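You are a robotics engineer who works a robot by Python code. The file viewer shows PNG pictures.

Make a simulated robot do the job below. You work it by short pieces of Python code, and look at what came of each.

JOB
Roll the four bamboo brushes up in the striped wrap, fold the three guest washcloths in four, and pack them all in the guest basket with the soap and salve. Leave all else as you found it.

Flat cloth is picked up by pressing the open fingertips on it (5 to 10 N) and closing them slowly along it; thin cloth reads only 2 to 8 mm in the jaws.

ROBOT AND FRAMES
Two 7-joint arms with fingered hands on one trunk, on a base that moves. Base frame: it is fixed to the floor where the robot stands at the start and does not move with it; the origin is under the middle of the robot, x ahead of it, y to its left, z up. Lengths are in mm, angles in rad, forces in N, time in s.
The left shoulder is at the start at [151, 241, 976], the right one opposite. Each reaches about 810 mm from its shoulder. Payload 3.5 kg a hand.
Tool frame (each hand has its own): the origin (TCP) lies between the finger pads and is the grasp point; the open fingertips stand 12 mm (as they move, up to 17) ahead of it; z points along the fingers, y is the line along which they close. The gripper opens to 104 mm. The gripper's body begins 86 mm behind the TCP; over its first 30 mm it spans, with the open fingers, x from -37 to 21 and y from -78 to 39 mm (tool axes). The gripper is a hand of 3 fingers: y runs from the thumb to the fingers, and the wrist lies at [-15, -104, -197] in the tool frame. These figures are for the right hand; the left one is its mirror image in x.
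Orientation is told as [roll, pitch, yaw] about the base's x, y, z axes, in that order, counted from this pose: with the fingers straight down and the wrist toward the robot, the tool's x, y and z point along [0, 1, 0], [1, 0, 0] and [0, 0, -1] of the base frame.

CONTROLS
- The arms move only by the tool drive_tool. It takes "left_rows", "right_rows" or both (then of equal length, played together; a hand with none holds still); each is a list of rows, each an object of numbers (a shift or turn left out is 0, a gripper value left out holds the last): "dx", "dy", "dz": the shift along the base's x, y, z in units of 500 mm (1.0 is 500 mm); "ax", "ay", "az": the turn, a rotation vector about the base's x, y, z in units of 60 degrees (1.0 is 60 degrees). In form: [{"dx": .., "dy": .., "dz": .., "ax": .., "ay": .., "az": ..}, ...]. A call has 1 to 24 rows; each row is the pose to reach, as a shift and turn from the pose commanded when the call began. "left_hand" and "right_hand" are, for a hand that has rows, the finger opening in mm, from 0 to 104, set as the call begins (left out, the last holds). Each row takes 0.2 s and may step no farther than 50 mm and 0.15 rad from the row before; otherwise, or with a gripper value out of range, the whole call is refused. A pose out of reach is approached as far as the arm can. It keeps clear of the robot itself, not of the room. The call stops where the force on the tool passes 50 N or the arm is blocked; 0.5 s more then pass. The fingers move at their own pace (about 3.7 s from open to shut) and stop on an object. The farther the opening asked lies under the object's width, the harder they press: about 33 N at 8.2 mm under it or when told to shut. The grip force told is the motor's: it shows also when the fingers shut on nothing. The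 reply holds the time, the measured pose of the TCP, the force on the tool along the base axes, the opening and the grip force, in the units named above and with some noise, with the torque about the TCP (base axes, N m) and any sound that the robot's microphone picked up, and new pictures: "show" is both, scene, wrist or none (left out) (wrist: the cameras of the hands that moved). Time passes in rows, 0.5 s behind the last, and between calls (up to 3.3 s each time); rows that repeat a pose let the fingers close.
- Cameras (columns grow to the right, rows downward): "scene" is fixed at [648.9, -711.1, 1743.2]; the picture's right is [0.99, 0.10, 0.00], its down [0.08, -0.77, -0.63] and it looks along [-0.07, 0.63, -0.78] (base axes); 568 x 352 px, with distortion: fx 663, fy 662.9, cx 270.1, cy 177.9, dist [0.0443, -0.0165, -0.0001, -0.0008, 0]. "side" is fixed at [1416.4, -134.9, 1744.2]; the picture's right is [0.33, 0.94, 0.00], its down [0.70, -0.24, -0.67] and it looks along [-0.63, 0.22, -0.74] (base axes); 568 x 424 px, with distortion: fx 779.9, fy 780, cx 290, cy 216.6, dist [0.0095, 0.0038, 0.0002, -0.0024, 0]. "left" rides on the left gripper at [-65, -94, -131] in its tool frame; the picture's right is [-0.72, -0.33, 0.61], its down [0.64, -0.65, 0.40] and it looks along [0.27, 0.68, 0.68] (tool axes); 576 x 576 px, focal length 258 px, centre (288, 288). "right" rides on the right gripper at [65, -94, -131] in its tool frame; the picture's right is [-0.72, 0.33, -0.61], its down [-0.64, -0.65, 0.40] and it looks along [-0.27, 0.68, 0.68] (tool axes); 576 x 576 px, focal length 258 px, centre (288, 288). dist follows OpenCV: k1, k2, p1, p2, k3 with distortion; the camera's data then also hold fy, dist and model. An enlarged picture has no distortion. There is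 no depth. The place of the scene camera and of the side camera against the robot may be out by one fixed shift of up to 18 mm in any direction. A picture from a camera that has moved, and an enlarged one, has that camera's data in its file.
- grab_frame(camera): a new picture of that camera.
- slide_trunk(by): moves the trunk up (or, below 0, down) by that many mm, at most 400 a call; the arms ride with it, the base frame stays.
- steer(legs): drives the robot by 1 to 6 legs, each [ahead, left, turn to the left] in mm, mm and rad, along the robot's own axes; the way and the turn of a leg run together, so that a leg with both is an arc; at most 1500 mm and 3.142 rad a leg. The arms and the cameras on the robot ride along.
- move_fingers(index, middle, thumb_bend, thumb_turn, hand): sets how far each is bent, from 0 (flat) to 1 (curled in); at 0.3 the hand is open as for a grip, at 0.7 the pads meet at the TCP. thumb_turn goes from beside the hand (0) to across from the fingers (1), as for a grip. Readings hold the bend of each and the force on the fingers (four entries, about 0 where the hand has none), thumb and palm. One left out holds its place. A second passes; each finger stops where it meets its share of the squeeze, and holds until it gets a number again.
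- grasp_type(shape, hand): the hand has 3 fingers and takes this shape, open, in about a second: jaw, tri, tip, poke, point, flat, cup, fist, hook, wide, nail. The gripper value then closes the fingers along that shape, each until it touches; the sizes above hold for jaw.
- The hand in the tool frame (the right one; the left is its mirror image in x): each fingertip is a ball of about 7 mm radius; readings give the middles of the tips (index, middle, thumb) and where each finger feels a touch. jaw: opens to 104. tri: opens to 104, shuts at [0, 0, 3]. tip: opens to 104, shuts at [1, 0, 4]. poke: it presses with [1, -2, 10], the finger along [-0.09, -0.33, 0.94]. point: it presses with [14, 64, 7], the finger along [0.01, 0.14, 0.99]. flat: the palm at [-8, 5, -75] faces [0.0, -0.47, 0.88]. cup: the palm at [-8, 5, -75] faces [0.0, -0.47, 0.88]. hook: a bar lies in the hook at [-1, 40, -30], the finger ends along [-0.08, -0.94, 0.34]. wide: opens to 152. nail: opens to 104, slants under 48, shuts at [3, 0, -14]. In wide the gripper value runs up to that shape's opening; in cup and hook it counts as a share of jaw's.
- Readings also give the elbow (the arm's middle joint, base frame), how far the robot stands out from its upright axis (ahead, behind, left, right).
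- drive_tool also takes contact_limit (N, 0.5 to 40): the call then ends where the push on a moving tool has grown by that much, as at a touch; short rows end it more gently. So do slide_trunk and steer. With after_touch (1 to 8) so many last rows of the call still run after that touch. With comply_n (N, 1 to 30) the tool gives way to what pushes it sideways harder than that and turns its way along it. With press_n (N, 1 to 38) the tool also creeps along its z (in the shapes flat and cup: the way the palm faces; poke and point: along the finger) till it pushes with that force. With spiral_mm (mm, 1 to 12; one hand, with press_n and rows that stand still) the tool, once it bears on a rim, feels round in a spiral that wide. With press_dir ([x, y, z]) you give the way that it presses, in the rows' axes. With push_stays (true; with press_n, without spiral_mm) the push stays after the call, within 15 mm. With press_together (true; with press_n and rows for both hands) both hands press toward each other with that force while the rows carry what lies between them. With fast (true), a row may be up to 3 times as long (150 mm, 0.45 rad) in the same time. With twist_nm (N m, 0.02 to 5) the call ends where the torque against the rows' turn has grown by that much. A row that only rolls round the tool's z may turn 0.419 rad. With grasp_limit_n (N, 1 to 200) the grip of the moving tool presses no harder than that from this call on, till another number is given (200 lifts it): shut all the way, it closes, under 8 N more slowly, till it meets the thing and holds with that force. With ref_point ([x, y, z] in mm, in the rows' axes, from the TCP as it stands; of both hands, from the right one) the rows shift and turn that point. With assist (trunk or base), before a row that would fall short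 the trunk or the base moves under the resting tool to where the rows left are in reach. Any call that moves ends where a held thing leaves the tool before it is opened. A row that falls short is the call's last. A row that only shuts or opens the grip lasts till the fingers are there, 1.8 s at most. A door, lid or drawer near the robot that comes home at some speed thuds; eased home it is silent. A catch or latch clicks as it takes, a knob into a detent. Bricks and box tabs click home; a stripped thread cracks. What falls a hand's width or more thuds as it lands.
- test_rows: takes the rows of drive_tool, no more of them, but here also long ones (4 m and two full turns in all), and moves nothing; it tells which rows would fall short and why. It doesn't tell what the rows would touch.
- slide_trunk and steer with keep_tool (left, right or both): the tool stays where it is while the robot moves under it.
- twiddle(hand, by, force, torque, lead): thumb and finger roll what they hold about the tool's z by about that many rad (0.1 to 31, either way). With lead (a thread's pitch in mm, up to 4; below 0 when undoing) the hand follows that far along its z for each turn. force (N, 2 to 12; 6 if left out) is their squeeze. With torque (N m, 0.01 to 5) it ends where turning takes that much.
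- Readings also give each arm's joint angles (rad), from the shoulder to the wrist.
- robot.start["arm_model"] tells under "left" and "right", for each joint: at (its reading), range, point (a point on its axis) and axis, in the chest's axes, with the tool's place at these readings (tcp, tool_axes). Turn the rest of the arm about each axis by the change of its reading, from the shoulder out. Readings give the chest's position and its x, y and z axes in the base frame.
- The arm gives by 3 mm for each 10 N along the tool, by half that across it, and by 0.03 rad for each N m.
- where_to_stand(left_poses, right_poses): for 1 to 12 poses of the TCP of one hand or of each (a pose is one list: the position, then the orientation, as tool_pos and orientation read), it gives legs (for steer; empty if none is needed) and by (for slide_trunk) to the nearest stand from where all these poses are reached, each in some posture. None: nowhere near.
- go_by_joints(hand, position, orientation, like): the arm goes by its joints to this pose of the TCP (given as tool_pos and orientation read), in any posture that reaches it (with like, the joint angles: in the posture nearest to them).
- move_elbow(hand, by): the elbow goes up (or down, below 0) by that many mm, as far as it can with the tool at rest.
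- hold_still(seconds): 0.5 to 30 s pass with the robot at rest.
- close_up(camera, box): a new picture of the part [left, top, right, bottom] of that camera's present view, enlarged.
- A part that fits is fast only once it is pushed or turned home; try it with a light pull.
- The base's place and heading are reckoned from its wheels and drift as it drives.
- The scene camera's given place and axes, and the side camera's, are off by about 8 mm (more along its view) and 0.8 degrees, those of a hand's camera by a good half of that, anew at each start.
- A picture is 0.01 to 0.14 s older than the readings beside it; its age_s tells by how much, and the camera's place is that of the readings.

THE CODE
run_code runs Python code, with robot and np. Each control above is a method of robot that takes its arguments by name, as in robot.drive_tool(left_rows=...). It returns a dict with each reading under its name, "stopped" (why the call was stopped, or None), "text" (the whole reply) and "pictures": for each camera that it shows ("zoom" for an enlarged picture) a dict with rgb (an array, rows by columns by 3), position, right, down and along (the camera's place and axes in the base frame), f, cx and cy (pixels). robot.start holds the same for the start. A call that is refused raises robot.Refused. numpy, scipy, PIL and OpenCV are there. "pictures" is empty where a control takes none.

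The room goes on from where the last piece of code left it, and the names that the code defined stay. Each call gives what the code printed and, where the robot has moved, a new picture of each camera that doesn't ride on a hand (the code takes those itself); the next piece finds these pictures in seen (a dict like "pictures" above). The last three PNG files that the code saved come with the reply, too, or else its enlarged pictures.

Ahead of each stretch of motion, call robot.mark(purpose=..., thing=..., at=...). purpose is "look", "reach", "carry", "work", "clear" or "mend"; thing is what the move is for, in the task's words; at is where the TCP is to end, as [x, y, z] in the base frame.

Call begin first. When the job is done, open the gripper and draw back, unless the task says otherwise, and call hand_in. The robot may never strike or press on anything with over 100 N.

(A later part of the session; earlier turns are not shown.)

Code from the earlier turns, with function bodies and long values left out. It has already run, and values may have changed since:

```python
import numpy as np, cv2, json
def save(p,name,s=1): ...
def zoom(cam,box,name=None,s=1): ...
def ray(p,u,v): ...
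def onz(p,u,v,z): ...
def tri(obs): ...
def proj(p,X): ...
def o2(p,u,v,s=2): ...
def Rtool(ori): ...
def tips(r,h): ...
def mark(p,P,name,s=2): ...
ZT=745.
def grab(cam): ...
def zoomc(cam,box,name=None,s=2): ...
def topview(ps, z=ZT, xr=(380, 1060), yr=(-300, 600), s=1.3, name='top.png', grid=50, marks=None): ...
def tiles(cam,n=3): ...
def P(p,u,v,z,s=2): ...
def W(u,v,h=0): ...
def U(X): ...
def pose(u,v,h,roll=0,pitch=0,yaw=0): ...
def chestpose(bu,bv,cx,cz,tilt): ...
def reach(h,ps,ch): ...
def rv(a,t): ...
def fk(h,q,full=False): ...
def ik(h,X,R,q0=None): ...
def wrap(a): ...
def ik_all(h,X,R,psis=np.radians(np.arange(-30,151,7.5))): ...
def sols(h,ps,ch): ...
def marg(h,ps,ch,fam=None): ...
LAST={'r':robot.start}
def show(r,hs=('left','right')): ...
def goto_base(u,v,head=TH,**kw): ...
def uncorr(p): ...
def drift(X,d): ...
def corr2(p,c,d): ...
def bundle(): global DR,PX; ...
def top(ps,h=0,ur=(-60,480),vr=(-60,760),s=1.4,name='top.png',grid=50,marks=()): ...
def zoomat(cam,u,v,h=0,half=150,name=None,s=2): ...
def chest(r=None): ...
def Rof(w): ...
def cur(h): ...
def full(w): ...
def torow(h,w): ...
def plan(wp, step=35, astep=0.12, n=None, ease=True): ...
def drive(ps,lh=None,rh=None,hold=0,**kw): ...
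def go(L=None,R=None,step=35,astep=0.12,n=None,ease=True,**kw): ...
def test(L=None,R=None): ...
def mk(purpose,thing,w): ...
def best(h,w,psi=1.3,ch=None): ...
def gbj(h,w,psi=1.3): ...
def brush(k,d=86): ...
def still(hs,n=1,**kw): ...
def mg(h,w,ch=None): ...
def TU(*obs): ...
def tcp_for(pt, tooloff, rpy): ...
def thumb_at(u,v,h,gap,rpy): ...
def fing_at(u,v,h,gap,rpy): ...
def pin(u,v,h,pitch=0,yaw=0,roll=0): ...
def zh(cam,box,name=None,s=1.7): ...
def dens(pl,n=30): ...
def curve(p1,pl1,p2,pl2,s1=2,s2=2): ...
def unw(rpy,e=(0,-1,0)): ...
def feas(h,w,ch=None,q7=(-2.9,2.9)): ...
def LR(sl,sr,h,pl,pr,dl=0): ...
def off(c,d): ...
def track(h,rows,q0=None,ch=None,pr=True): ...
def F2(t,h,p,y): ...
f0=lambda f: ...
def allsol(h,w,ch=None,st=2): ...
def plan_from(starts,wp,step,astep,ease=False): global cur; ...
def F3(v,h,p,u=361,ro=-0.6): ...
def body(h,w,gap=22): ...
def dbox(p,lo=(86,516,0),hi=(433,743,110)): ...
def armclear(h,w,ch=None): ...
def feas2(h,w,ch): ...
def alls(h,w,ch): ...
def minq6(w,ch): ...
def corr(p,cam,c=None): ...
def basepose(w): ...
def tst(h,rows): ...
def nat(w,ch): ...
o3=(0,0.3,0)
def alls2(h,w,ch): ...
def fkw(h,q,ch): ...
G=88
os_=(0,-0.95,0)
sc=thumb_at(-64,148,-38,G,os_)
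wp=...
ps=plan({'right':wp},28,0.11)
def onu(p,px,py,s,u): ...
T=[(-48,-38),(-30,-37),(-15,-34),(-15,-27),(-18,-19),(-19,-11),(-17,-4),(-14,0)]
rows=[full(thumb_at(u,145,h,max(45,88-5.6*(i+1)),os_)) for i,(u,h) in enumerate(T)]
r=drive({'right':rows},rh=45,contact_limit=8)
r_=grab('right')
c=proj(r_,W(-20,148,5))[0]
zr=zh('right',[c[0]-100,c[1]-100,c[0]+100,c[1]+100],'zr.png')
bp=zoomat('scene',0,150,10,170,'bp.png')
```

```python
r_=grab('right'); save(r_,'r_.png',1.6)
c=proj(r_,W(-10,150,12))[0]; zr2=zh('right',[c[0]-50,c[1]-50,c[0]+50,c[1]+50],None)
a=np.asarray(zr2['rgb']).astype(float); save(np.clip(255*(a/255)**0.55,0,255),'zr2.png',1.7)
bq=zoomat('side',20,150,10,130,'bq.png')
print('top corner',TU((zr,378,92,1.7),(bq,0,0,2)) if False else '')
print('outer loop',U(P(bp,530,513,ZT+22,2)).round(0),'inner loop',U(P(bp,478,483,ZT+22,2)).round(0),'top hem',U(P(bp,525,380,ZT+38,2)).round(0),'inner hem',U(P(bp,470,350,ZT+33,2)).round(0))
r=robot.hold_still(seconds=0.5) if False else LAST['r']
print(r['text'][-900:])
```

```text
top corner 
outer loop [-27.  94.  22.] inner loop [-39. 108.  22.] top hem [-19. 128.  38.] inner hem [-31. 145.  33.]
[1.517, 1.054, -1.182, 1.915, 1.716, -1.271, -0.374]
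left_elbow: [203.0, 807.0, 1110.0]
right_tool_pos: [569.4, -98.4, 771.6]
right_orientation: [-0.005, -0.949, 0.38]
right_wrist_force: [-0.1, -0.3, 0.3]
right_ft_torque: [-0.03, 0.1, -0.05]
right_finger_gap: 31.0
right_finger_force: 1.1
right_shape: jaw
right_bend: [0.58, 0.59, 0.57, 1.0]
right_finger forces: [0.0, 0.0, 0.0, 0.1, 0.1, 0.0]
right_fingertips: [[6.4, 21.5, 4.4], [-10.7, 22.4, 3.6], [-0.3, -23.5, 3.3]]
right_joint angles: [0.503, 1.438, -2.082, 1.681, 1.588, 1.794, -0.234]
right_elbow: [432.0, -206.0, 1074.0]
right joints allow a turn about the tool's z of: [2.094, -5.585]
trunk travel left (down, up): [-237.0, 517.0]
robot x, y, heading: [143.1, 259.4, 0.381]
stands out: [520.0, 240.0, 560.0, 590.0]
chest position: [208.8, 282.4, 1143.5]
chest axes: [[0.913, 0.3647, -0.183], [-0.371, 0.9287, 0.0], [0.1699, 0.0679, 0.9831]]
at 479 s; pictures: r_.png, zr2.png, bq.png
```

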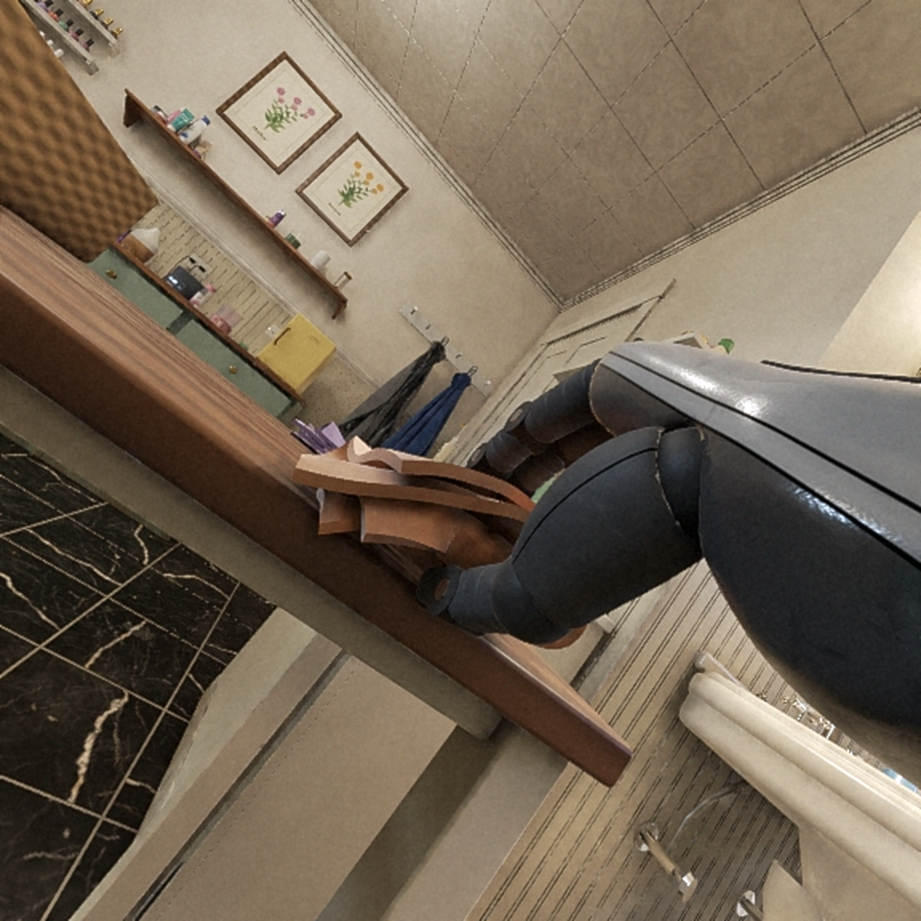

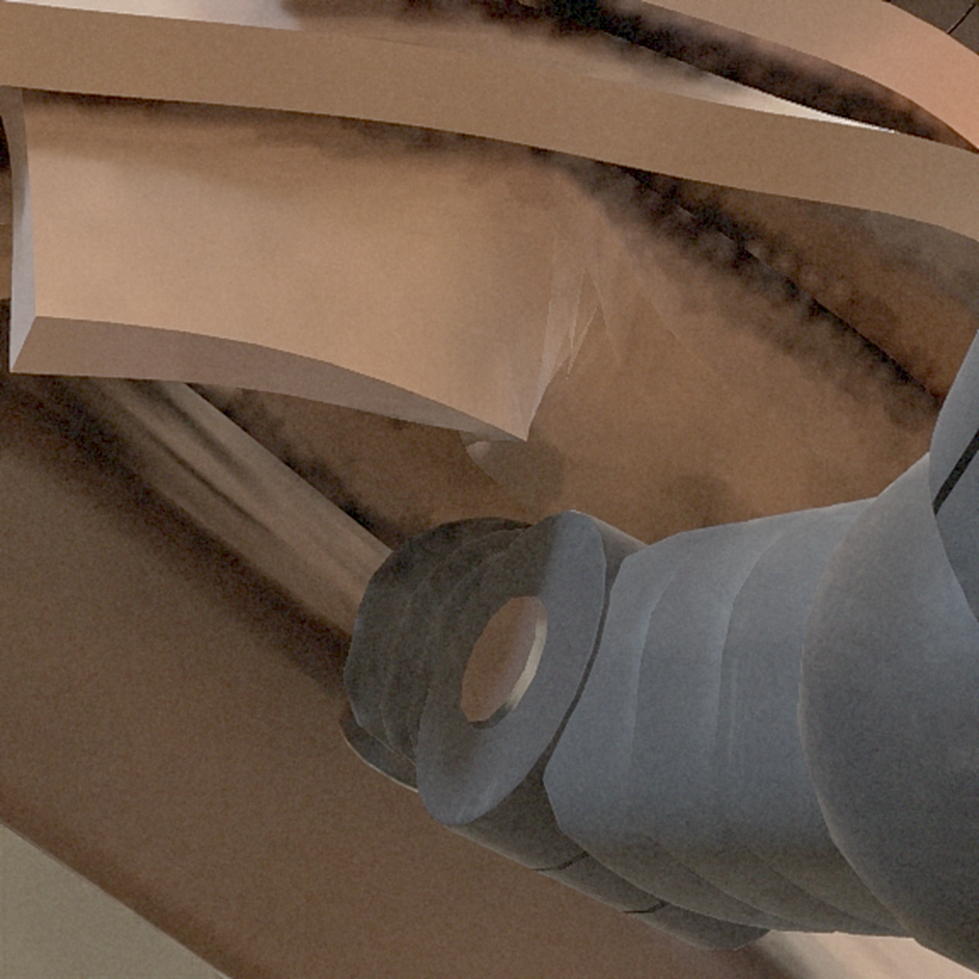

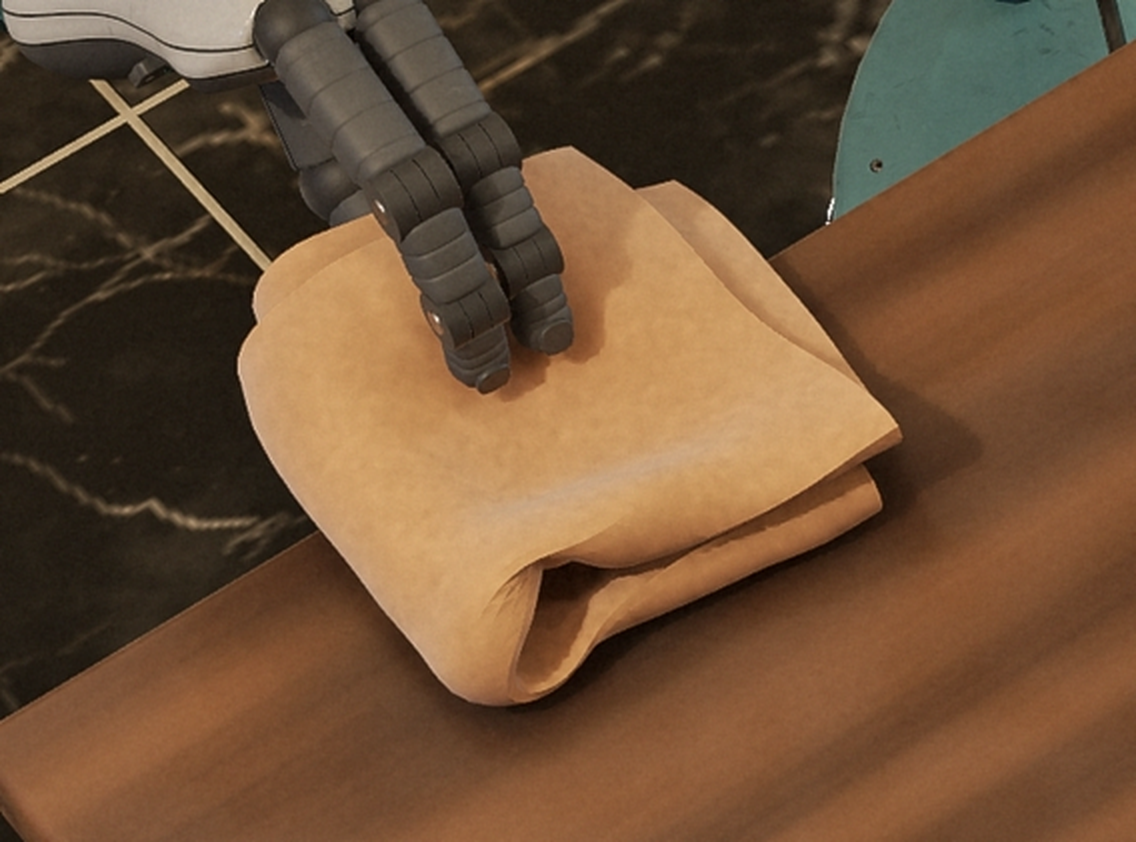

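```python
mk('mend','orange guest washcloth',thumb_at(-30,145,-36,78,os_))
T=[(-13,2),(-17,-3),(-20,-8),(-23,-13),(-26,-18),(-28,-23),(-29,-28),(-30,-33),(-30,-37)]
rows=[full(thumb_at(u,145,h,min(78,31+5.6*(i+1)),os_)) for i,(u,h) in enumerate(T)]
print(tst('right',rows))
r=drive({'right':rows},rh=78)
print([U(t).round(0) for t in tips(r,'right')], r['right_finger forces'])
r_=grab('right')
c=proj(r_,W(-20,152,-3))[0]; zr=zh('right',[c[0]-90,c[1]-90,c[0]+90,c[1]+90],None)
a=np.asarray(zr['rgb']).astype(float); save(np.clip(255*(a/255)**0.65,0,255),'zr.png',1.7)
bp=zoomat('scene',0,150,10,170,'bp.png'); bq=zoomat('side',20,150,10,130,'bq.png')
```

```text
every row is in reach
t 481.5 stopped: None 
  right uvh [ -5.1 145.5   2.7] rpy [-0.   -0.95  0.01] F [ 0.4 -0.1  1.2] gap 77.1 grip 0.0 q [ 0.46  1.35 -2.08  1.58  1.63  1.84 -0.21] elb [-161.  101.  303.]
   ["right joints allow a turn about the tool's z of: [2.269, -5.585]"]
[array([ 24., 152.,  38.]), array([ 26., 134.,  38.]), array([-30., 146., -37.])] [0.0, 0.0, 0.0, 0.0, 0.0, 0.0]
at 482 s; pictures: scene, side, zr.png, bp.png, bq.png
```

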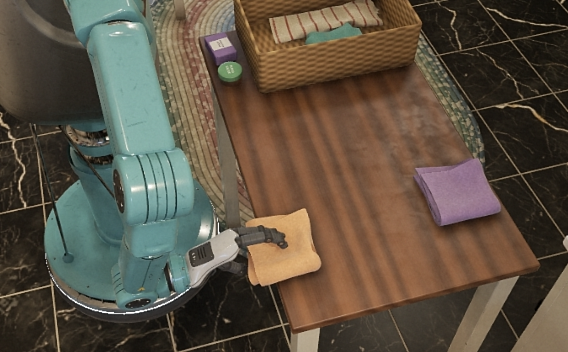

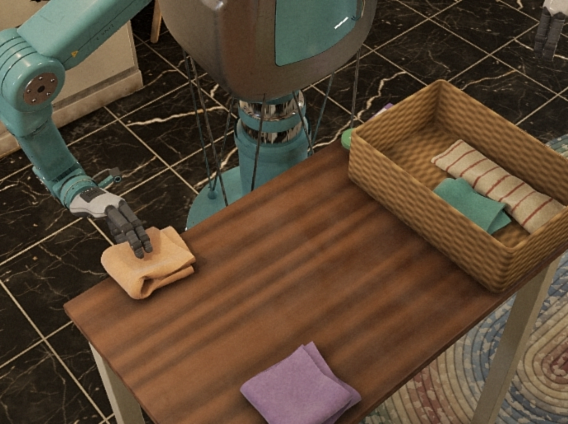

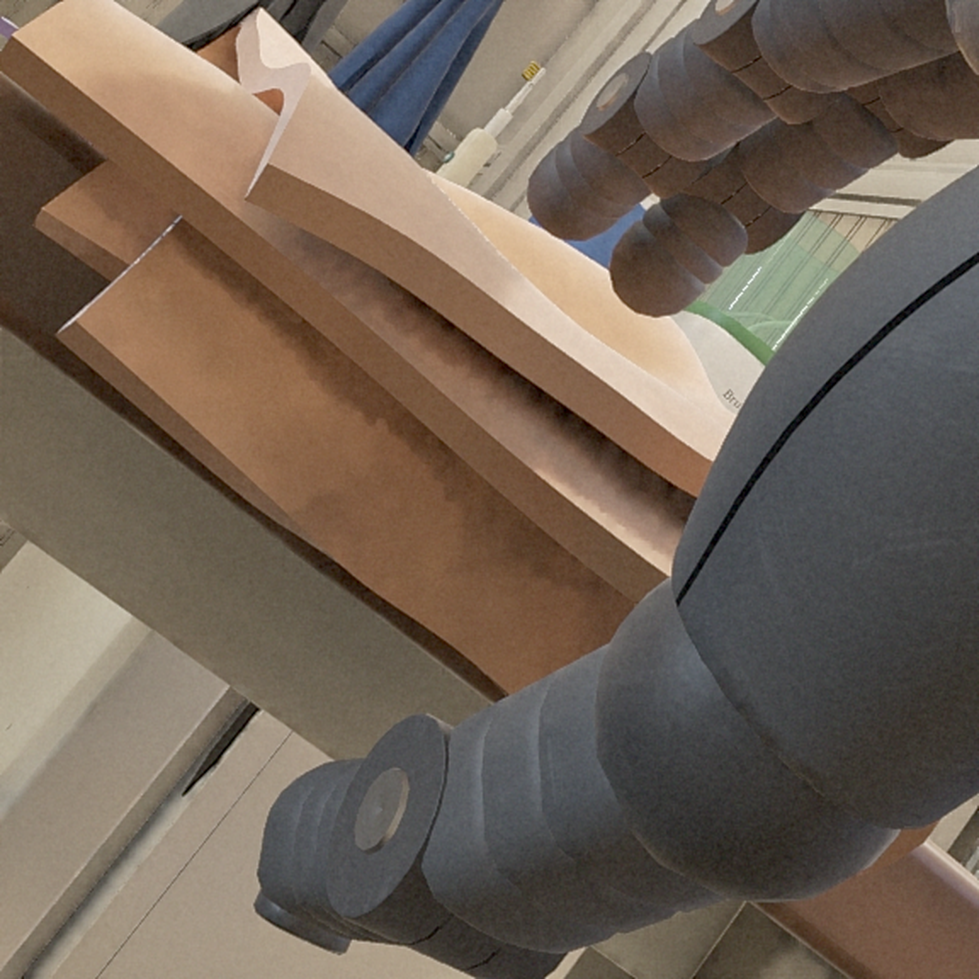

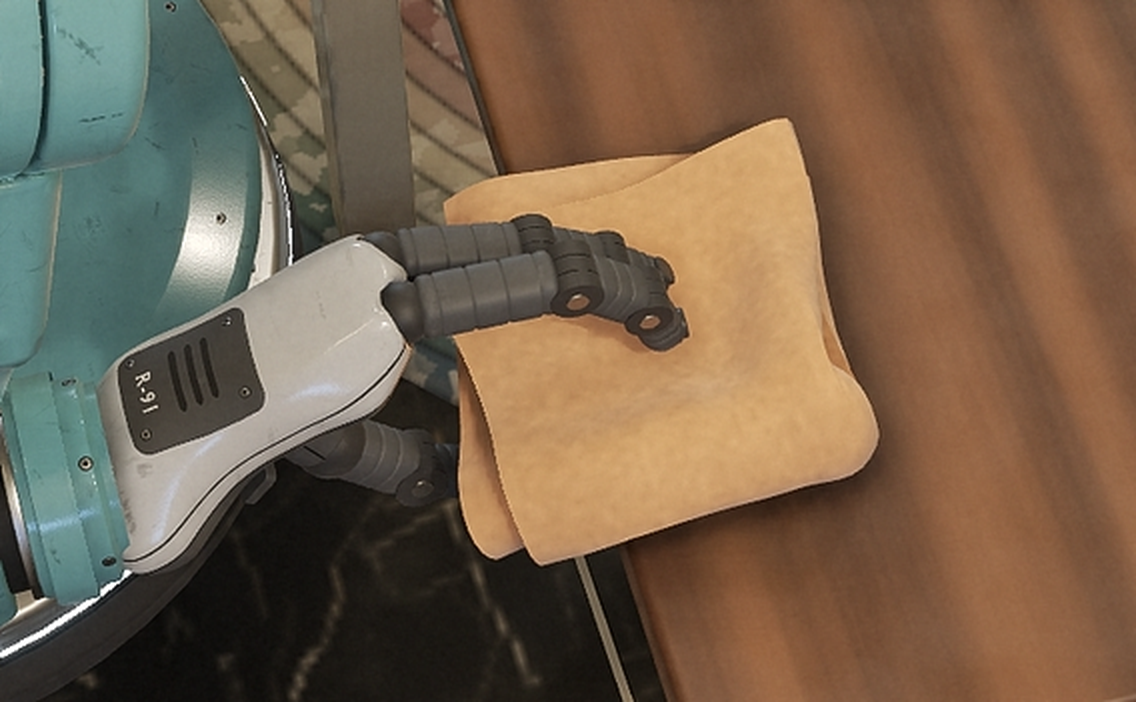

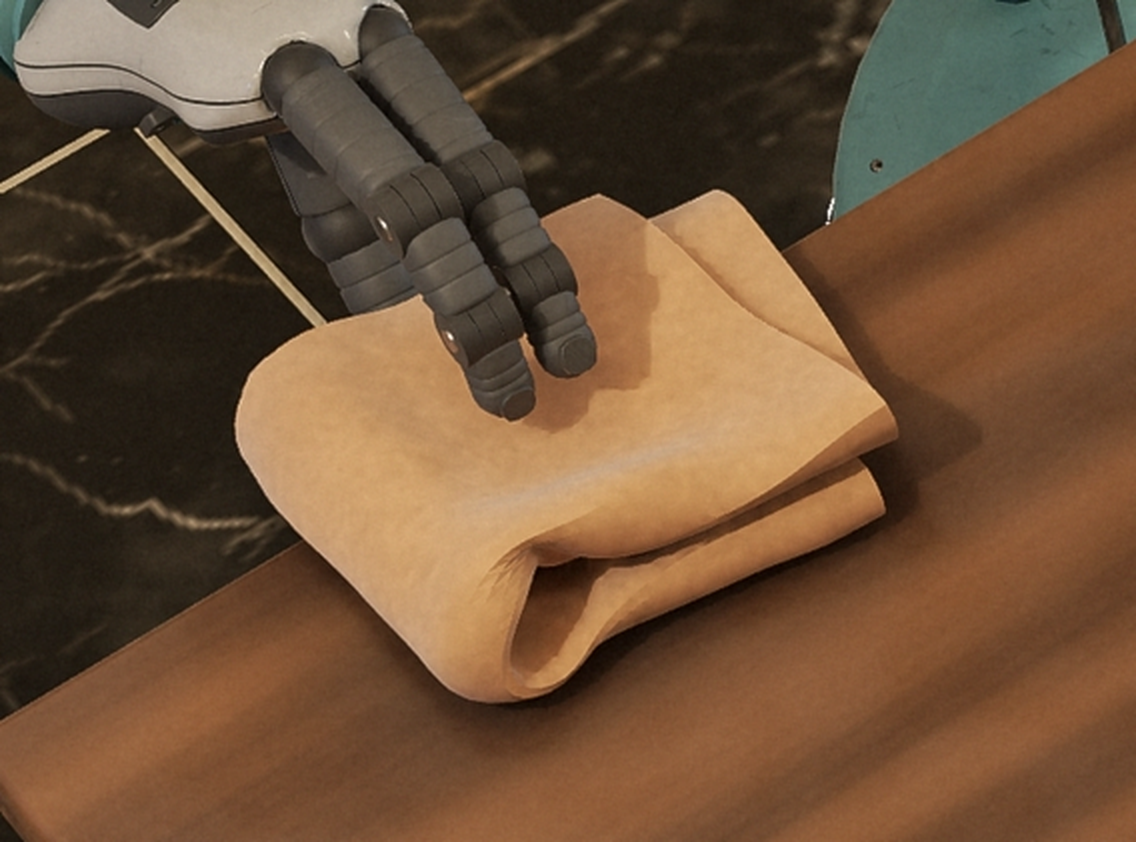

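```python
Cc=np.array([65,-94,-131.]); rr=np.array([-0.72,0.33,-0.61]); dd=np.array([-0.64,-0.65,0.40]); aa=np.array([-0.27,0.68,0.68])
w=cur('right'); R_=Rof(w); P0=W(*w[:3]); Cc=R_.T@(r_['position']-P0); rr=R_.T@r_['right']; dd=R_.T@r_['down']; aa=R_.T@r_['along']; print(Cc.round(1))
for g,px in [(104,(417,645)),(88,(420,647)),(62,(430,620)),(31,(442,590)),(0,(458,570))]:
    d=aa+rr*(px[0]/1.6-288)/258+dd*(px[1]/1.6-288)/258
    print(g,[(Cc+d*(x-Cc[0])/d[0]).round(0).tolist() for x in (9,11,13)],'tip y',-(g/2+8))
for nm,px in [('L3 corner',(60,333)),('L3',(290,525)),('L3',(400,612)),('L3',(505,693)),('L4 corner',(36,222)),('L2',(430,460)),('L2',(630,600)),('top',(500,370))]:
    print(nm,[onu(zr,*px,1.7,u).tolist() for u in (-12,-22,-32)])
ch=chest()
for p_ in (-1.1,-1.25,-1.4):
    w=thumb_at(-12,146,-30,48,(0,p_,0)); print(p_,[(s[0],s[1],s[2][5],s[3]) for s in alls2('right',w,ch) if s[2][5]>0 and s[0]>=75 and s[2][1]<1.57][::2])
```

```text
[  65.   -96.  -124.6]
104 [[9.0, -54.0, -15.0], [11.0, -55.0, -19.0], [13.0, -57.0, -23.0]] tip y -60.0
88 [[9.0, -55.0, -18.0], [11.0, -56.0, -21.0], [13.0, -58.0, -25.0]] tip y -52.0
62 [[9.0, -46.0, -17.0], [11.0, -48.0, -21.0], [13.0, -50.0, -25.0]] tip y -39.0
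31 [[9.0, -36.0, -17.0], [11.0, -38.0, -21.0], [13.0, -40.0, -24.0]] tip y -23.5
0 [[9.0, -30.0, -22.0], [11.0, -32.0, -25.0], [13.0, -34.0, -29.0]] tip y -8.0
L3 corner [[-12.0, 196.9, -18.3], [-22.0, 197.8, -17.2], [-32.0, 198.6, -16.2]]
L3 [[-12.0, 164.7, -19.5], [-22.0, 167.7, -18.4], [-32.0, 170.7, -17.3]]
L3 [[-12.0, 148.3, -19.8], [-22.0, 152.4, -18.6], [-32.0, 156.5, -17.5]]
L3 [[-12.0, 132.0, -19.8], [-22.0, 137.2, -18.7], [-32.0, 142.4, -17.6]]
L4 corner [[-12.0, 206.0, -11.0], [-22.0, 206.3, -10.5], [-32.0, 206.6, -9.9]]
L2 [[-12.0, 156.8, -4.7], [-22.0, 160.3, -4.6], [-32.0, 163.8, -4.4]]
L2 [[-12.0, 126.4, -2.7], [-22.0, 131.9, -2.7], [-32.0, 137.5, -2.7]]
top [[-12.0, 156.9, 8.1], [-22.0, 160.4, 7.3], [-32.0, 164.0, 6.6]]
-1.1 [(75, 0.49, 1.08, [-365.0, 274.0, 191.0]), (90, 0.42, 1.11, [-363.0, 237.0, 214.0]), (105, 0.38, 1.18, [-350.0, 202.0, 236.0]), (120, 0.37, 1.29, [-326.0, 170.0, 253.0]), (135, 0.42, 1.43, [-294.0, 144.0, 267.0]), (150, 0.41, 1.59, [-256.0, 125.0, 274.0])]
-1.25 [(75, 0.58, 1.3, [-345.0, 270.0, 175.0]), (90, 0.53, 1.34, [-342.0, 238.0, 195.0]), (105, 0.5, 1.41, [-331.0, 206.0, 212.0]), (120, 0.5, 1.51, [-310.0, 178.0, 227.0]), (135, 0.37, 1.64, [-282.0, 155.0, 237.0]), (150, 0.23, 1.78, [-248.0, 139.0, 243.0])]
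-1.4 [(75, 0.47, 1.54, [-317.0, 264.0, 159.0]), (90, 0.43, 1.58, [-314.0, 237.0, 174.0]), (105, 0.36, 1.64, [-304.0, 211.0, 188.0]), (120, 0.27, 1.73, [-286.0, 188.0, 199.0]), (135, 0.16, 1.84, [-262.0, 170.0, 207.0]), (150, 0.04, 1.97, [-235.0, 157.0, 211.0])]
at 482 s; pictures: none, as the robot has not moved
```

```python
r_=grab('right'); save(r_,'r_.png',1.6)
bp=zoomat('scene',30,0,-50,110,'bp.png')
l_=grab('left'); c=proj(l_,W(30,720,-50))[0]; zl=zh('left',[c[0]-60,c[1]-60,c[0]+60,c[1]+60],'zl.png')
```

```text
at 482 s; pictures: r_.png, bp.png, zl.png
```

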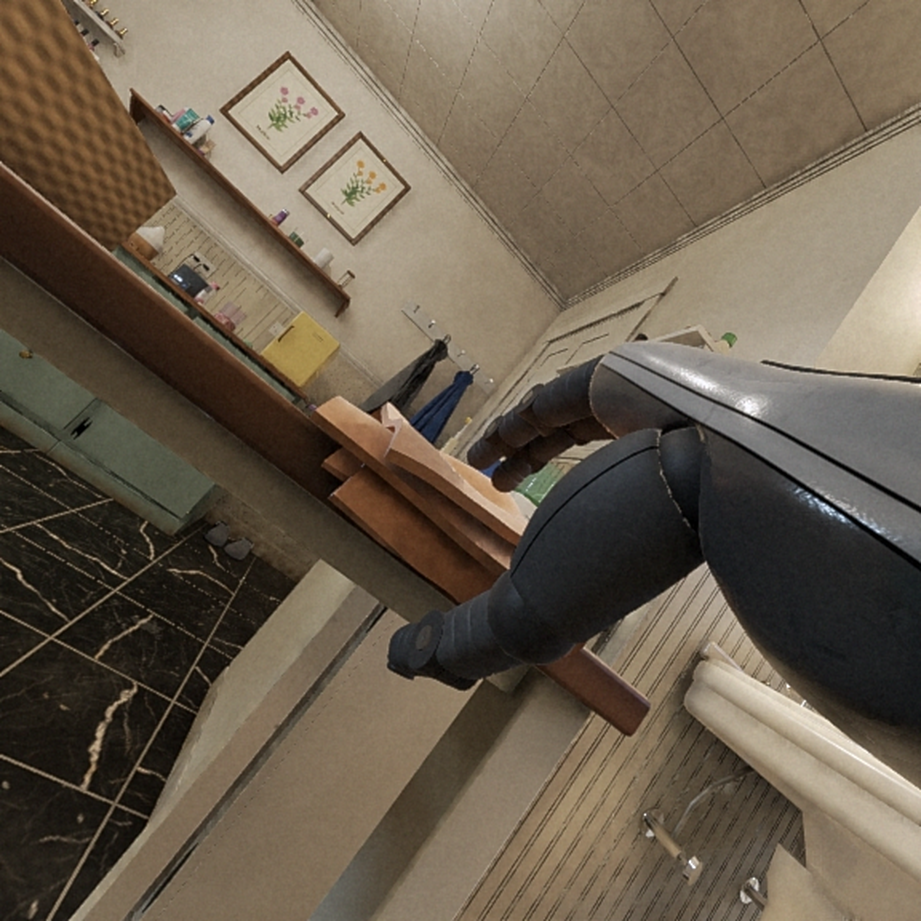

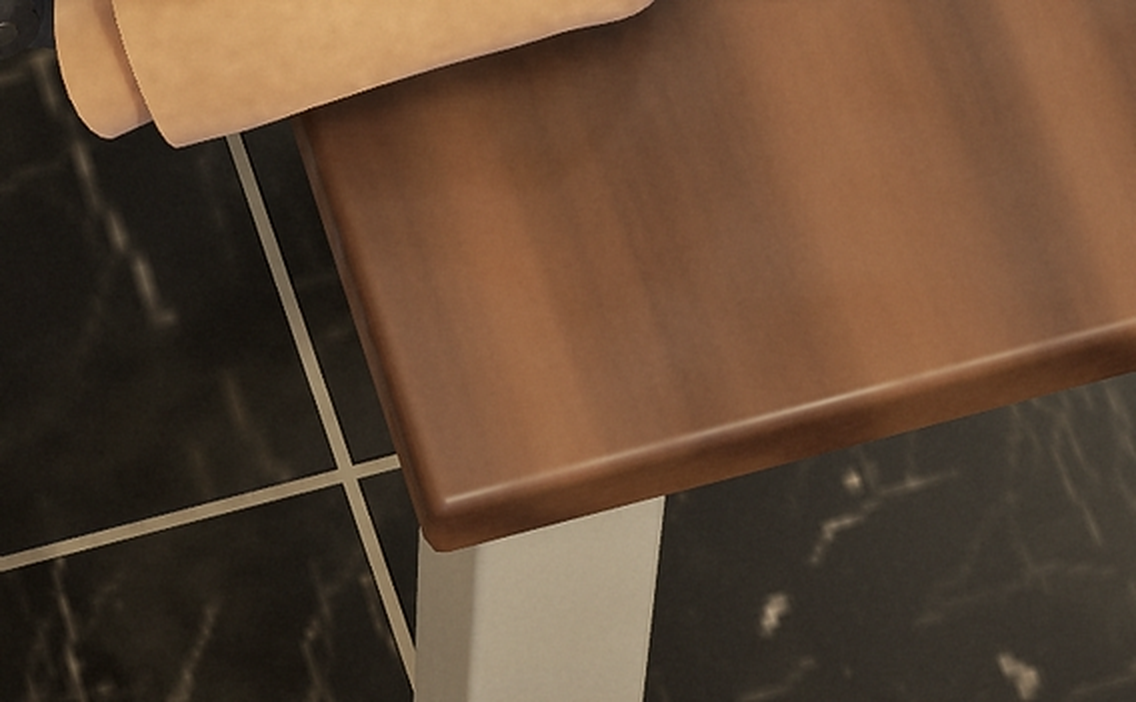

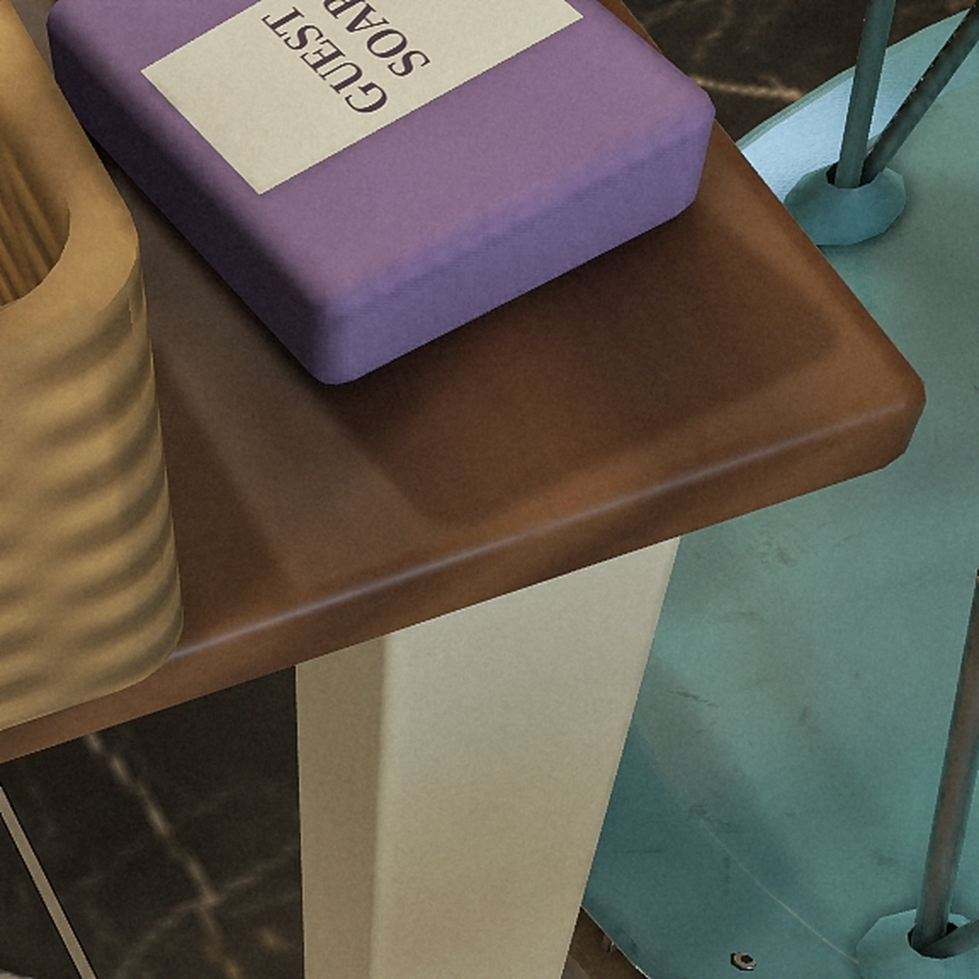

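```python
for h in (-40,-50,-60,-70,-80): print(h,U(P(bp,475,548,ZT+h,2)).round(0),U(P(bp,418,530,ZT+h,2)).round(0))
print('table lower corner',[U(P(bp,437,550,ZT+h,2)).round(0) for h in (-18,-22)])
for u in (15,20,25,30,35): print(u,onu(r_,512,690,1.6,u),onu(r_,300,578,1.6,u),onu(r_,210,478,1.6,u))
print('front face lower/upper',onu(r_,150,365,1.6,-2),onu(r_,150,310,1.6,-2),onu(r_,632,735,1.6,-2),onu(r_,650,706,1.6,-2))
```

```text
-40 [ 13.  10. -40.] [  3.  17. -40.]
-50 [ 14.  15. -50.] [  5.  21. -50.]
-60 [ 16.  19. -60.] [  6.  26. -60.]
-70 [ 17.  24. -70.] [  8.  30. -70.]
-80 [ 19.  28. -80.] [  9.  35. -80.]
table lower corner [array([  2.,   2., -18.]), array([  3.,   4., -22.])]
15 [ 15.   68.3 -40.3] [ 15.  182.6 -53.3] [ 15.  233.4 -42.1]
20 [ 20.   64.3 -41.4] [ 20.  181.8 -54.7] [ 20.  234.1 -43.2]
25 [ 25.   60.4 -42.4] [ 25.  181.  -56.1] [ 25.  234.7 -44.3]
30 [ 30.   56.4 -43.5] [ 30.  180.3 -57.5] [ 30.  235.4 -45.4]
35 [ 35.   52.4 -44.6] [ 35.  179.5 -58.9] [ 35.  236.  -46.5]
front face lower/upper [ -2.  268.  -20.6] [ -2.  279.1  -6.8] [ -2.   10.2 -21. ] [-2.  10.4 -4.6]
at 482 s; pictures: none, as the robot has not moved
```

```python
mk('reach','orange guest washcloth',(-8,147,12))
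G=94
T=[(-30,-41,83),(-22,-43,88),(-10,-43,G),(2,-42.5,G),(2.5,-38.5,G),(-3,-35.5,G),(-9,-30,G),(-13,-22,G),(-14,-15,G)]
rows=[full(thumb_at(u,147,h,g,os_)) for (u,h,g) in T]
print(tst('right',rows))
r=drive({'right':rows},rh=G)
print([U(t).round(0) for t in tips(r,'right')], r['right_finger forces'])
r_=grab('right')
c=proj(r_,W(-22,152,2))[0]; zr=zh('right',[c[0]-90,c[1]-90,c[0]+90,c[1]+90],None)
a=np.asarray(zr['rgb']).astype(float); save(np.clip(255*(a/255)**0.65,0,255),'zr.png',1.7)
bp=zoomat('scene',0,150,10,170,'bp.png')
```

```text
every row is in reach
t 483.8 stopped: None 
  right uvh [ 16.4 147.1  31.7] rpy [ 0.01 -0.95 -0.01] F [ 0.1 -0.7 -0.3] gap 93.4 grip 0.1 q [ 0.51  1.46 -2.03  1.72  1.59  1.74 -0.24] elb [-166.   93.  335.]
   ["right joints allow a turn about the tool's z of: [2.094, -5.411]"]
[array([ 51., 153.,  73.]), array([ 51., 136.,  74.]), array([-13., 148., -14.])] [0.0, 0.1, 0.0, 0.0, 0.0, 0.0]
at 484 s; pictures: scene, side, zr.png, bp.png
```

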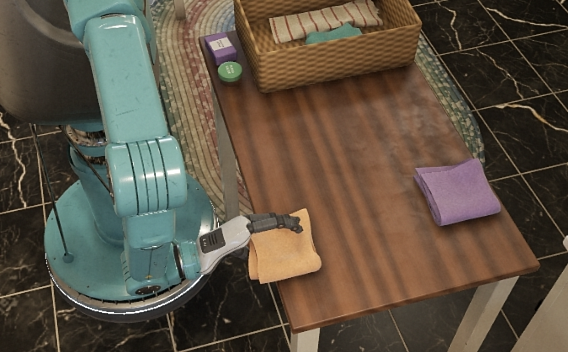

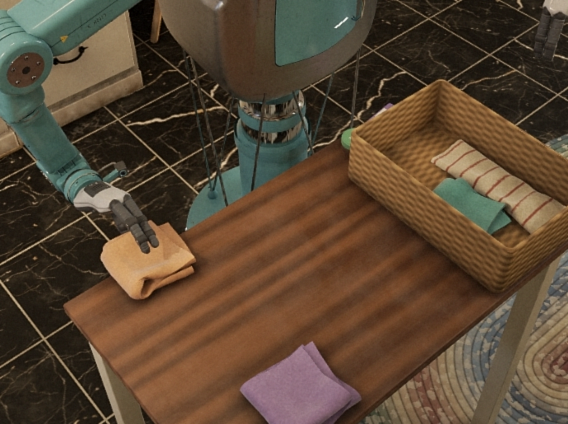

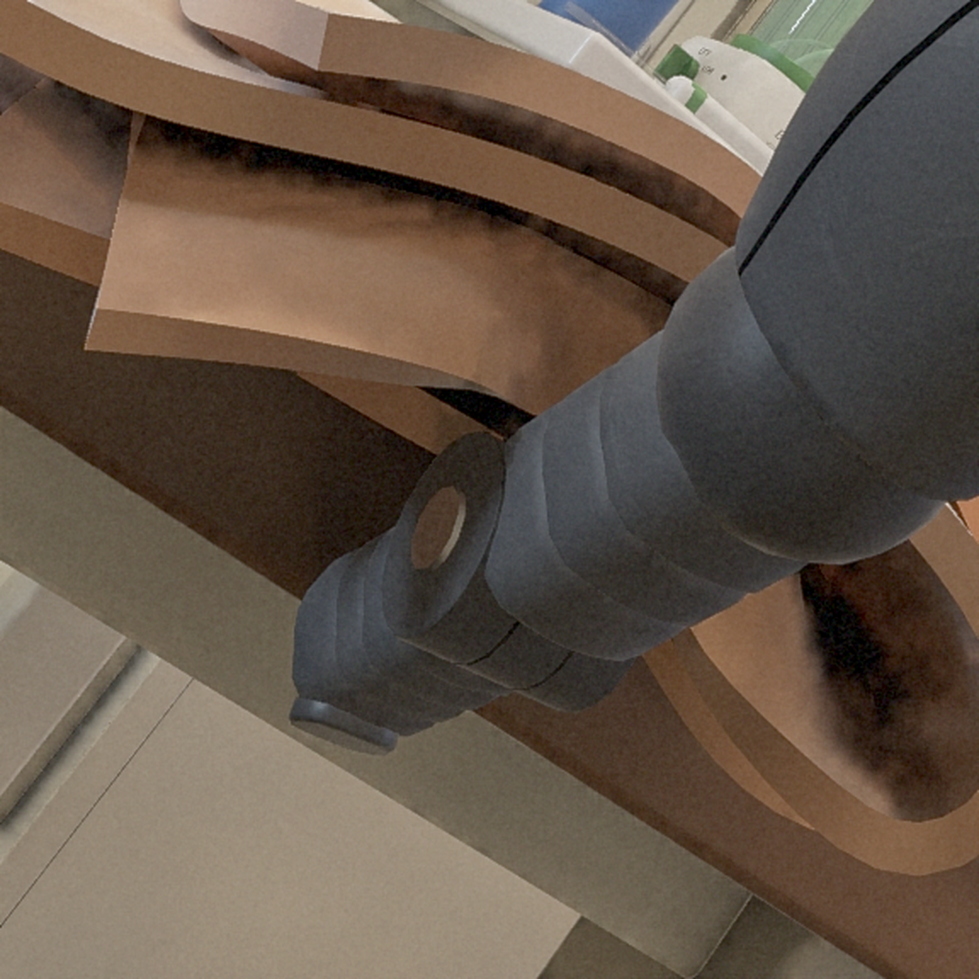

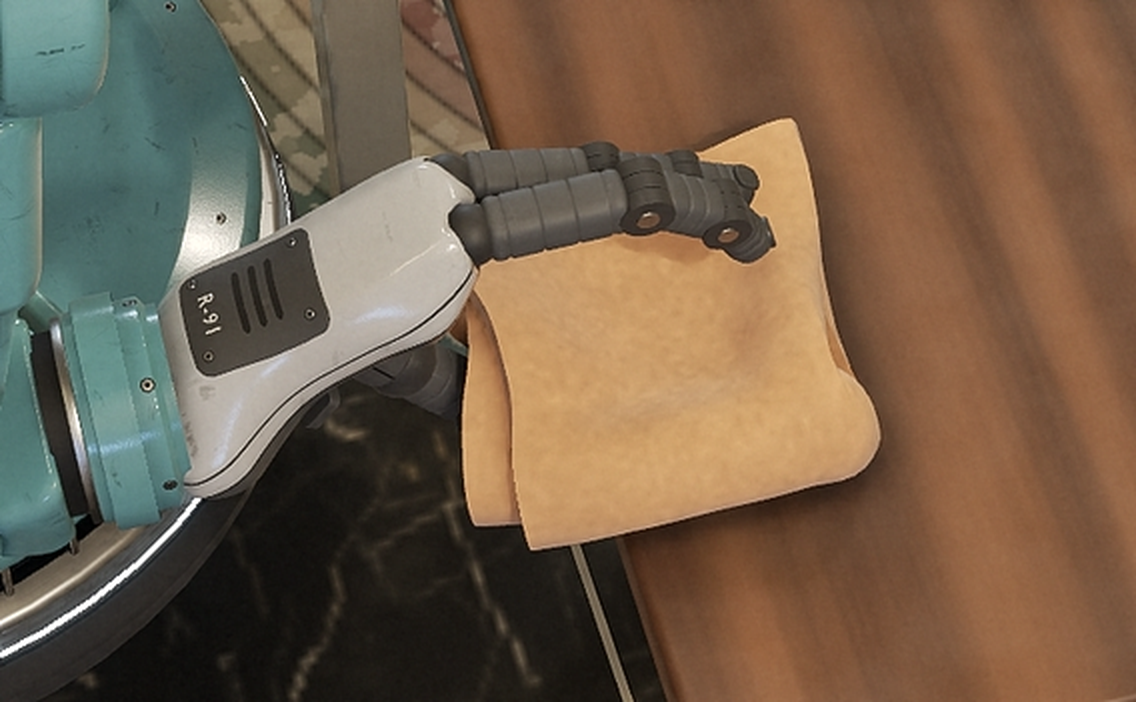

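```python
N=10; rows=[]
for i in range(1,N+1):
    g=max(40,93.4-5.6*i); s=(93.4-g)/53.4
    rows.append(full(thumb_at(-14-2.0*np.sin(np.pi*s)+1.5*s,147,-15+16*s,g,os_)))
print(tst('right',rows))
r=drive({'right':rows},rh=40)
print([U(t).round(0) for t in tips(r,'right')], r['right_finger forces'])
zr0=zr
r_=grab('right')
c=proj(r_,W(-22,160,8))[0]; zr=zh('right',[c[0]-100,c[1]-100,c[0]+100,c[1]+100],None)
a=np.asarray(zr['rgb']).astype(float); save(np.clip(255*(a/255)**0.65,0,255),'zr.png',1.7)
bp=zoomat('scene',0,150,10,170,'bp.png')
```

```text
every row is in reach
t 486.0 stopped: None 
  right uvh [  1.6 146.6  24.7] rpy [-0.   -0.95  0.01] F [-0.2 -1.   1.1] gap 39.4 grip 0.1 q [ 0.47  1.43 -2.05  1.68  1.59  1.79 -0.24] elb [-165.   95.  327.]
   ["right joints allow a turn about the tool's z of: [2.269, -5.585]"]
[array([ 21., 153.,  44.]), array([ 21., 136.,  44.]), array([-12., 146.,  -0.])] [0.1, 0.1, 0.1, 0.0, 0.0, 0.1]
at 486 s; pictures: scene, side, zr.png, bp.png
```

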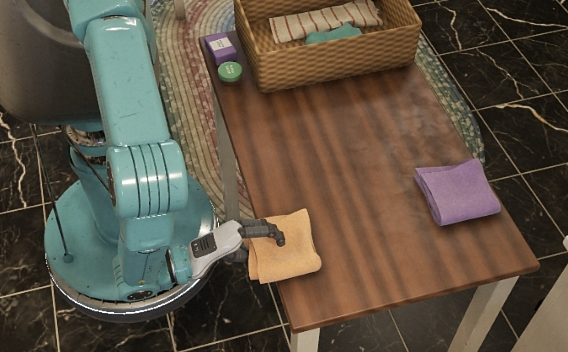

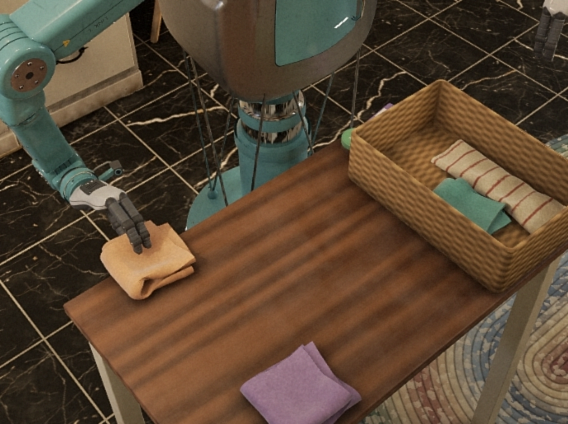

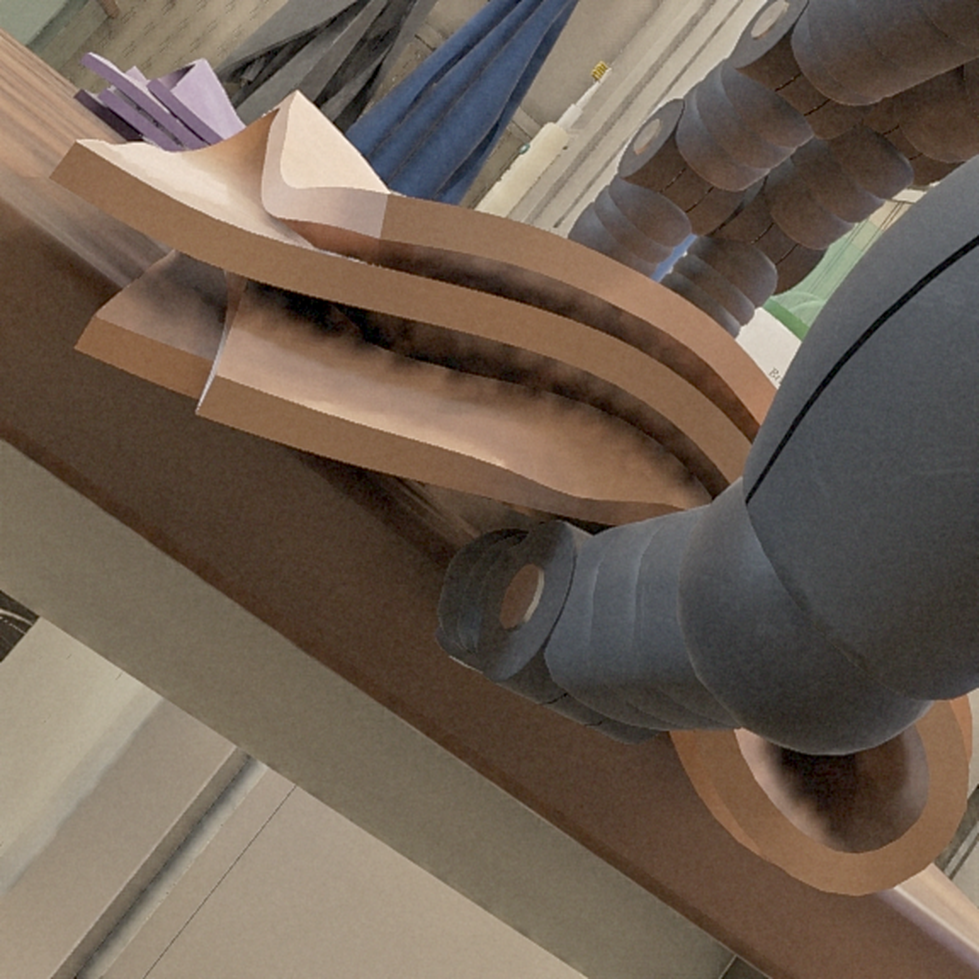

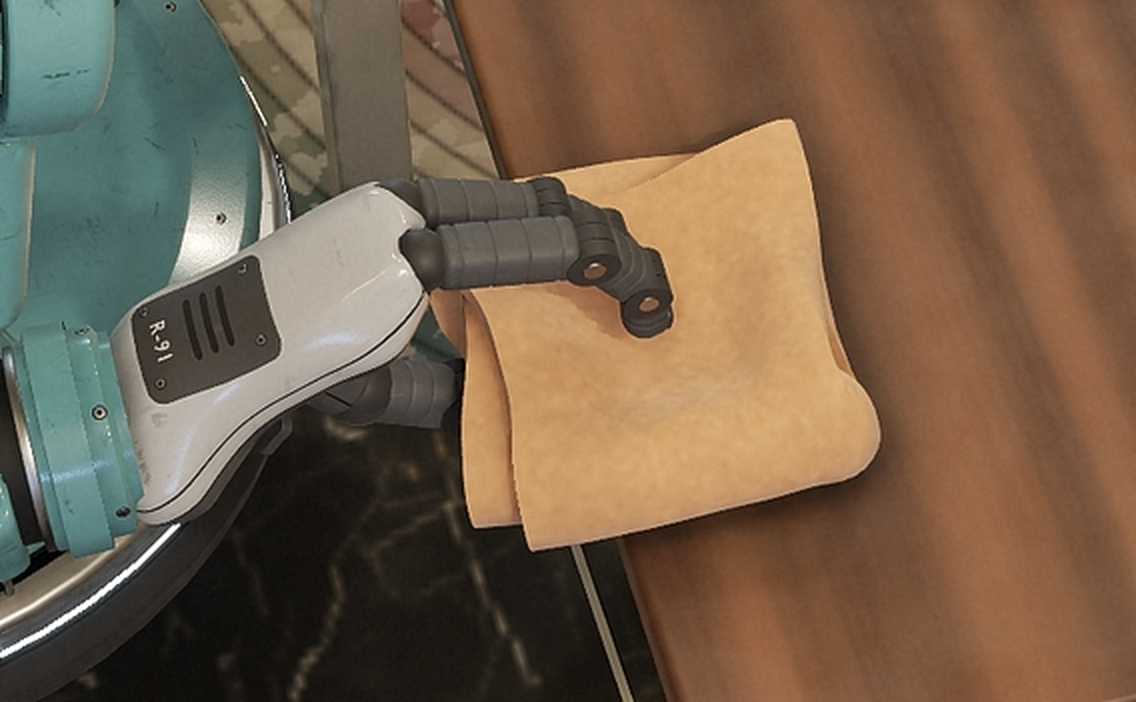

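```python
rows=[]
for i in range(1,9):
    g=max(0,39.4-5.6*i); s=(39.4-g)/39.4
    rows.append(full(thumb_at(-12.5+6.5*s*s,147,1+12*s,g,os_)))
rows+= [rows[-1]]*2
print(tst('right',rows))
r=drive({'right':rows},rh=0,grasp_limit_n=15)
print([U(t).round(0) for t in tips(r,'right')], r['right_finger forces'])
r_=grab('right')
c=proj(r_,W(-18,160,16))[0]; zr=zh('right',[c[0]-100,c[1]-100,c[0]+100,c[1]+100],None)
a=np.asarray(zr['rgb']).astype(float); save(np.clip(255*(a/255)**0.65,0,255),'zr.png',1.7)
bp=zoomat('scene',0,150,10,170,'bp.png'); bq=zoomat('side',20,150,10,130,'bq.png')
```

```text
every row is in reach
t 488.3 stopped: None 
  right uvh [ -4.  147.6  21.6] rpy [-0.   -0.95  0.01] F [ 0.3 -1.   1.8] gap 0.0 grip 15.5 q [ 0.45  1.42 -2.05  1.67  1.59  1.81 -0.24] elb [-166.   96.  322.]
   ["right joints allow a turn about the tool's z of: [2.269, -5.585]"]
[array([  4., 157.,  25.]), array([  4., 137.,  26.]), array([ -8., 149.,   8.])] [0.0, 0.0, 0.1, 0.0, 0.0, 0.1]
at 488 s; pictures: scene, side, zr.png, bp.png, bq.png
```

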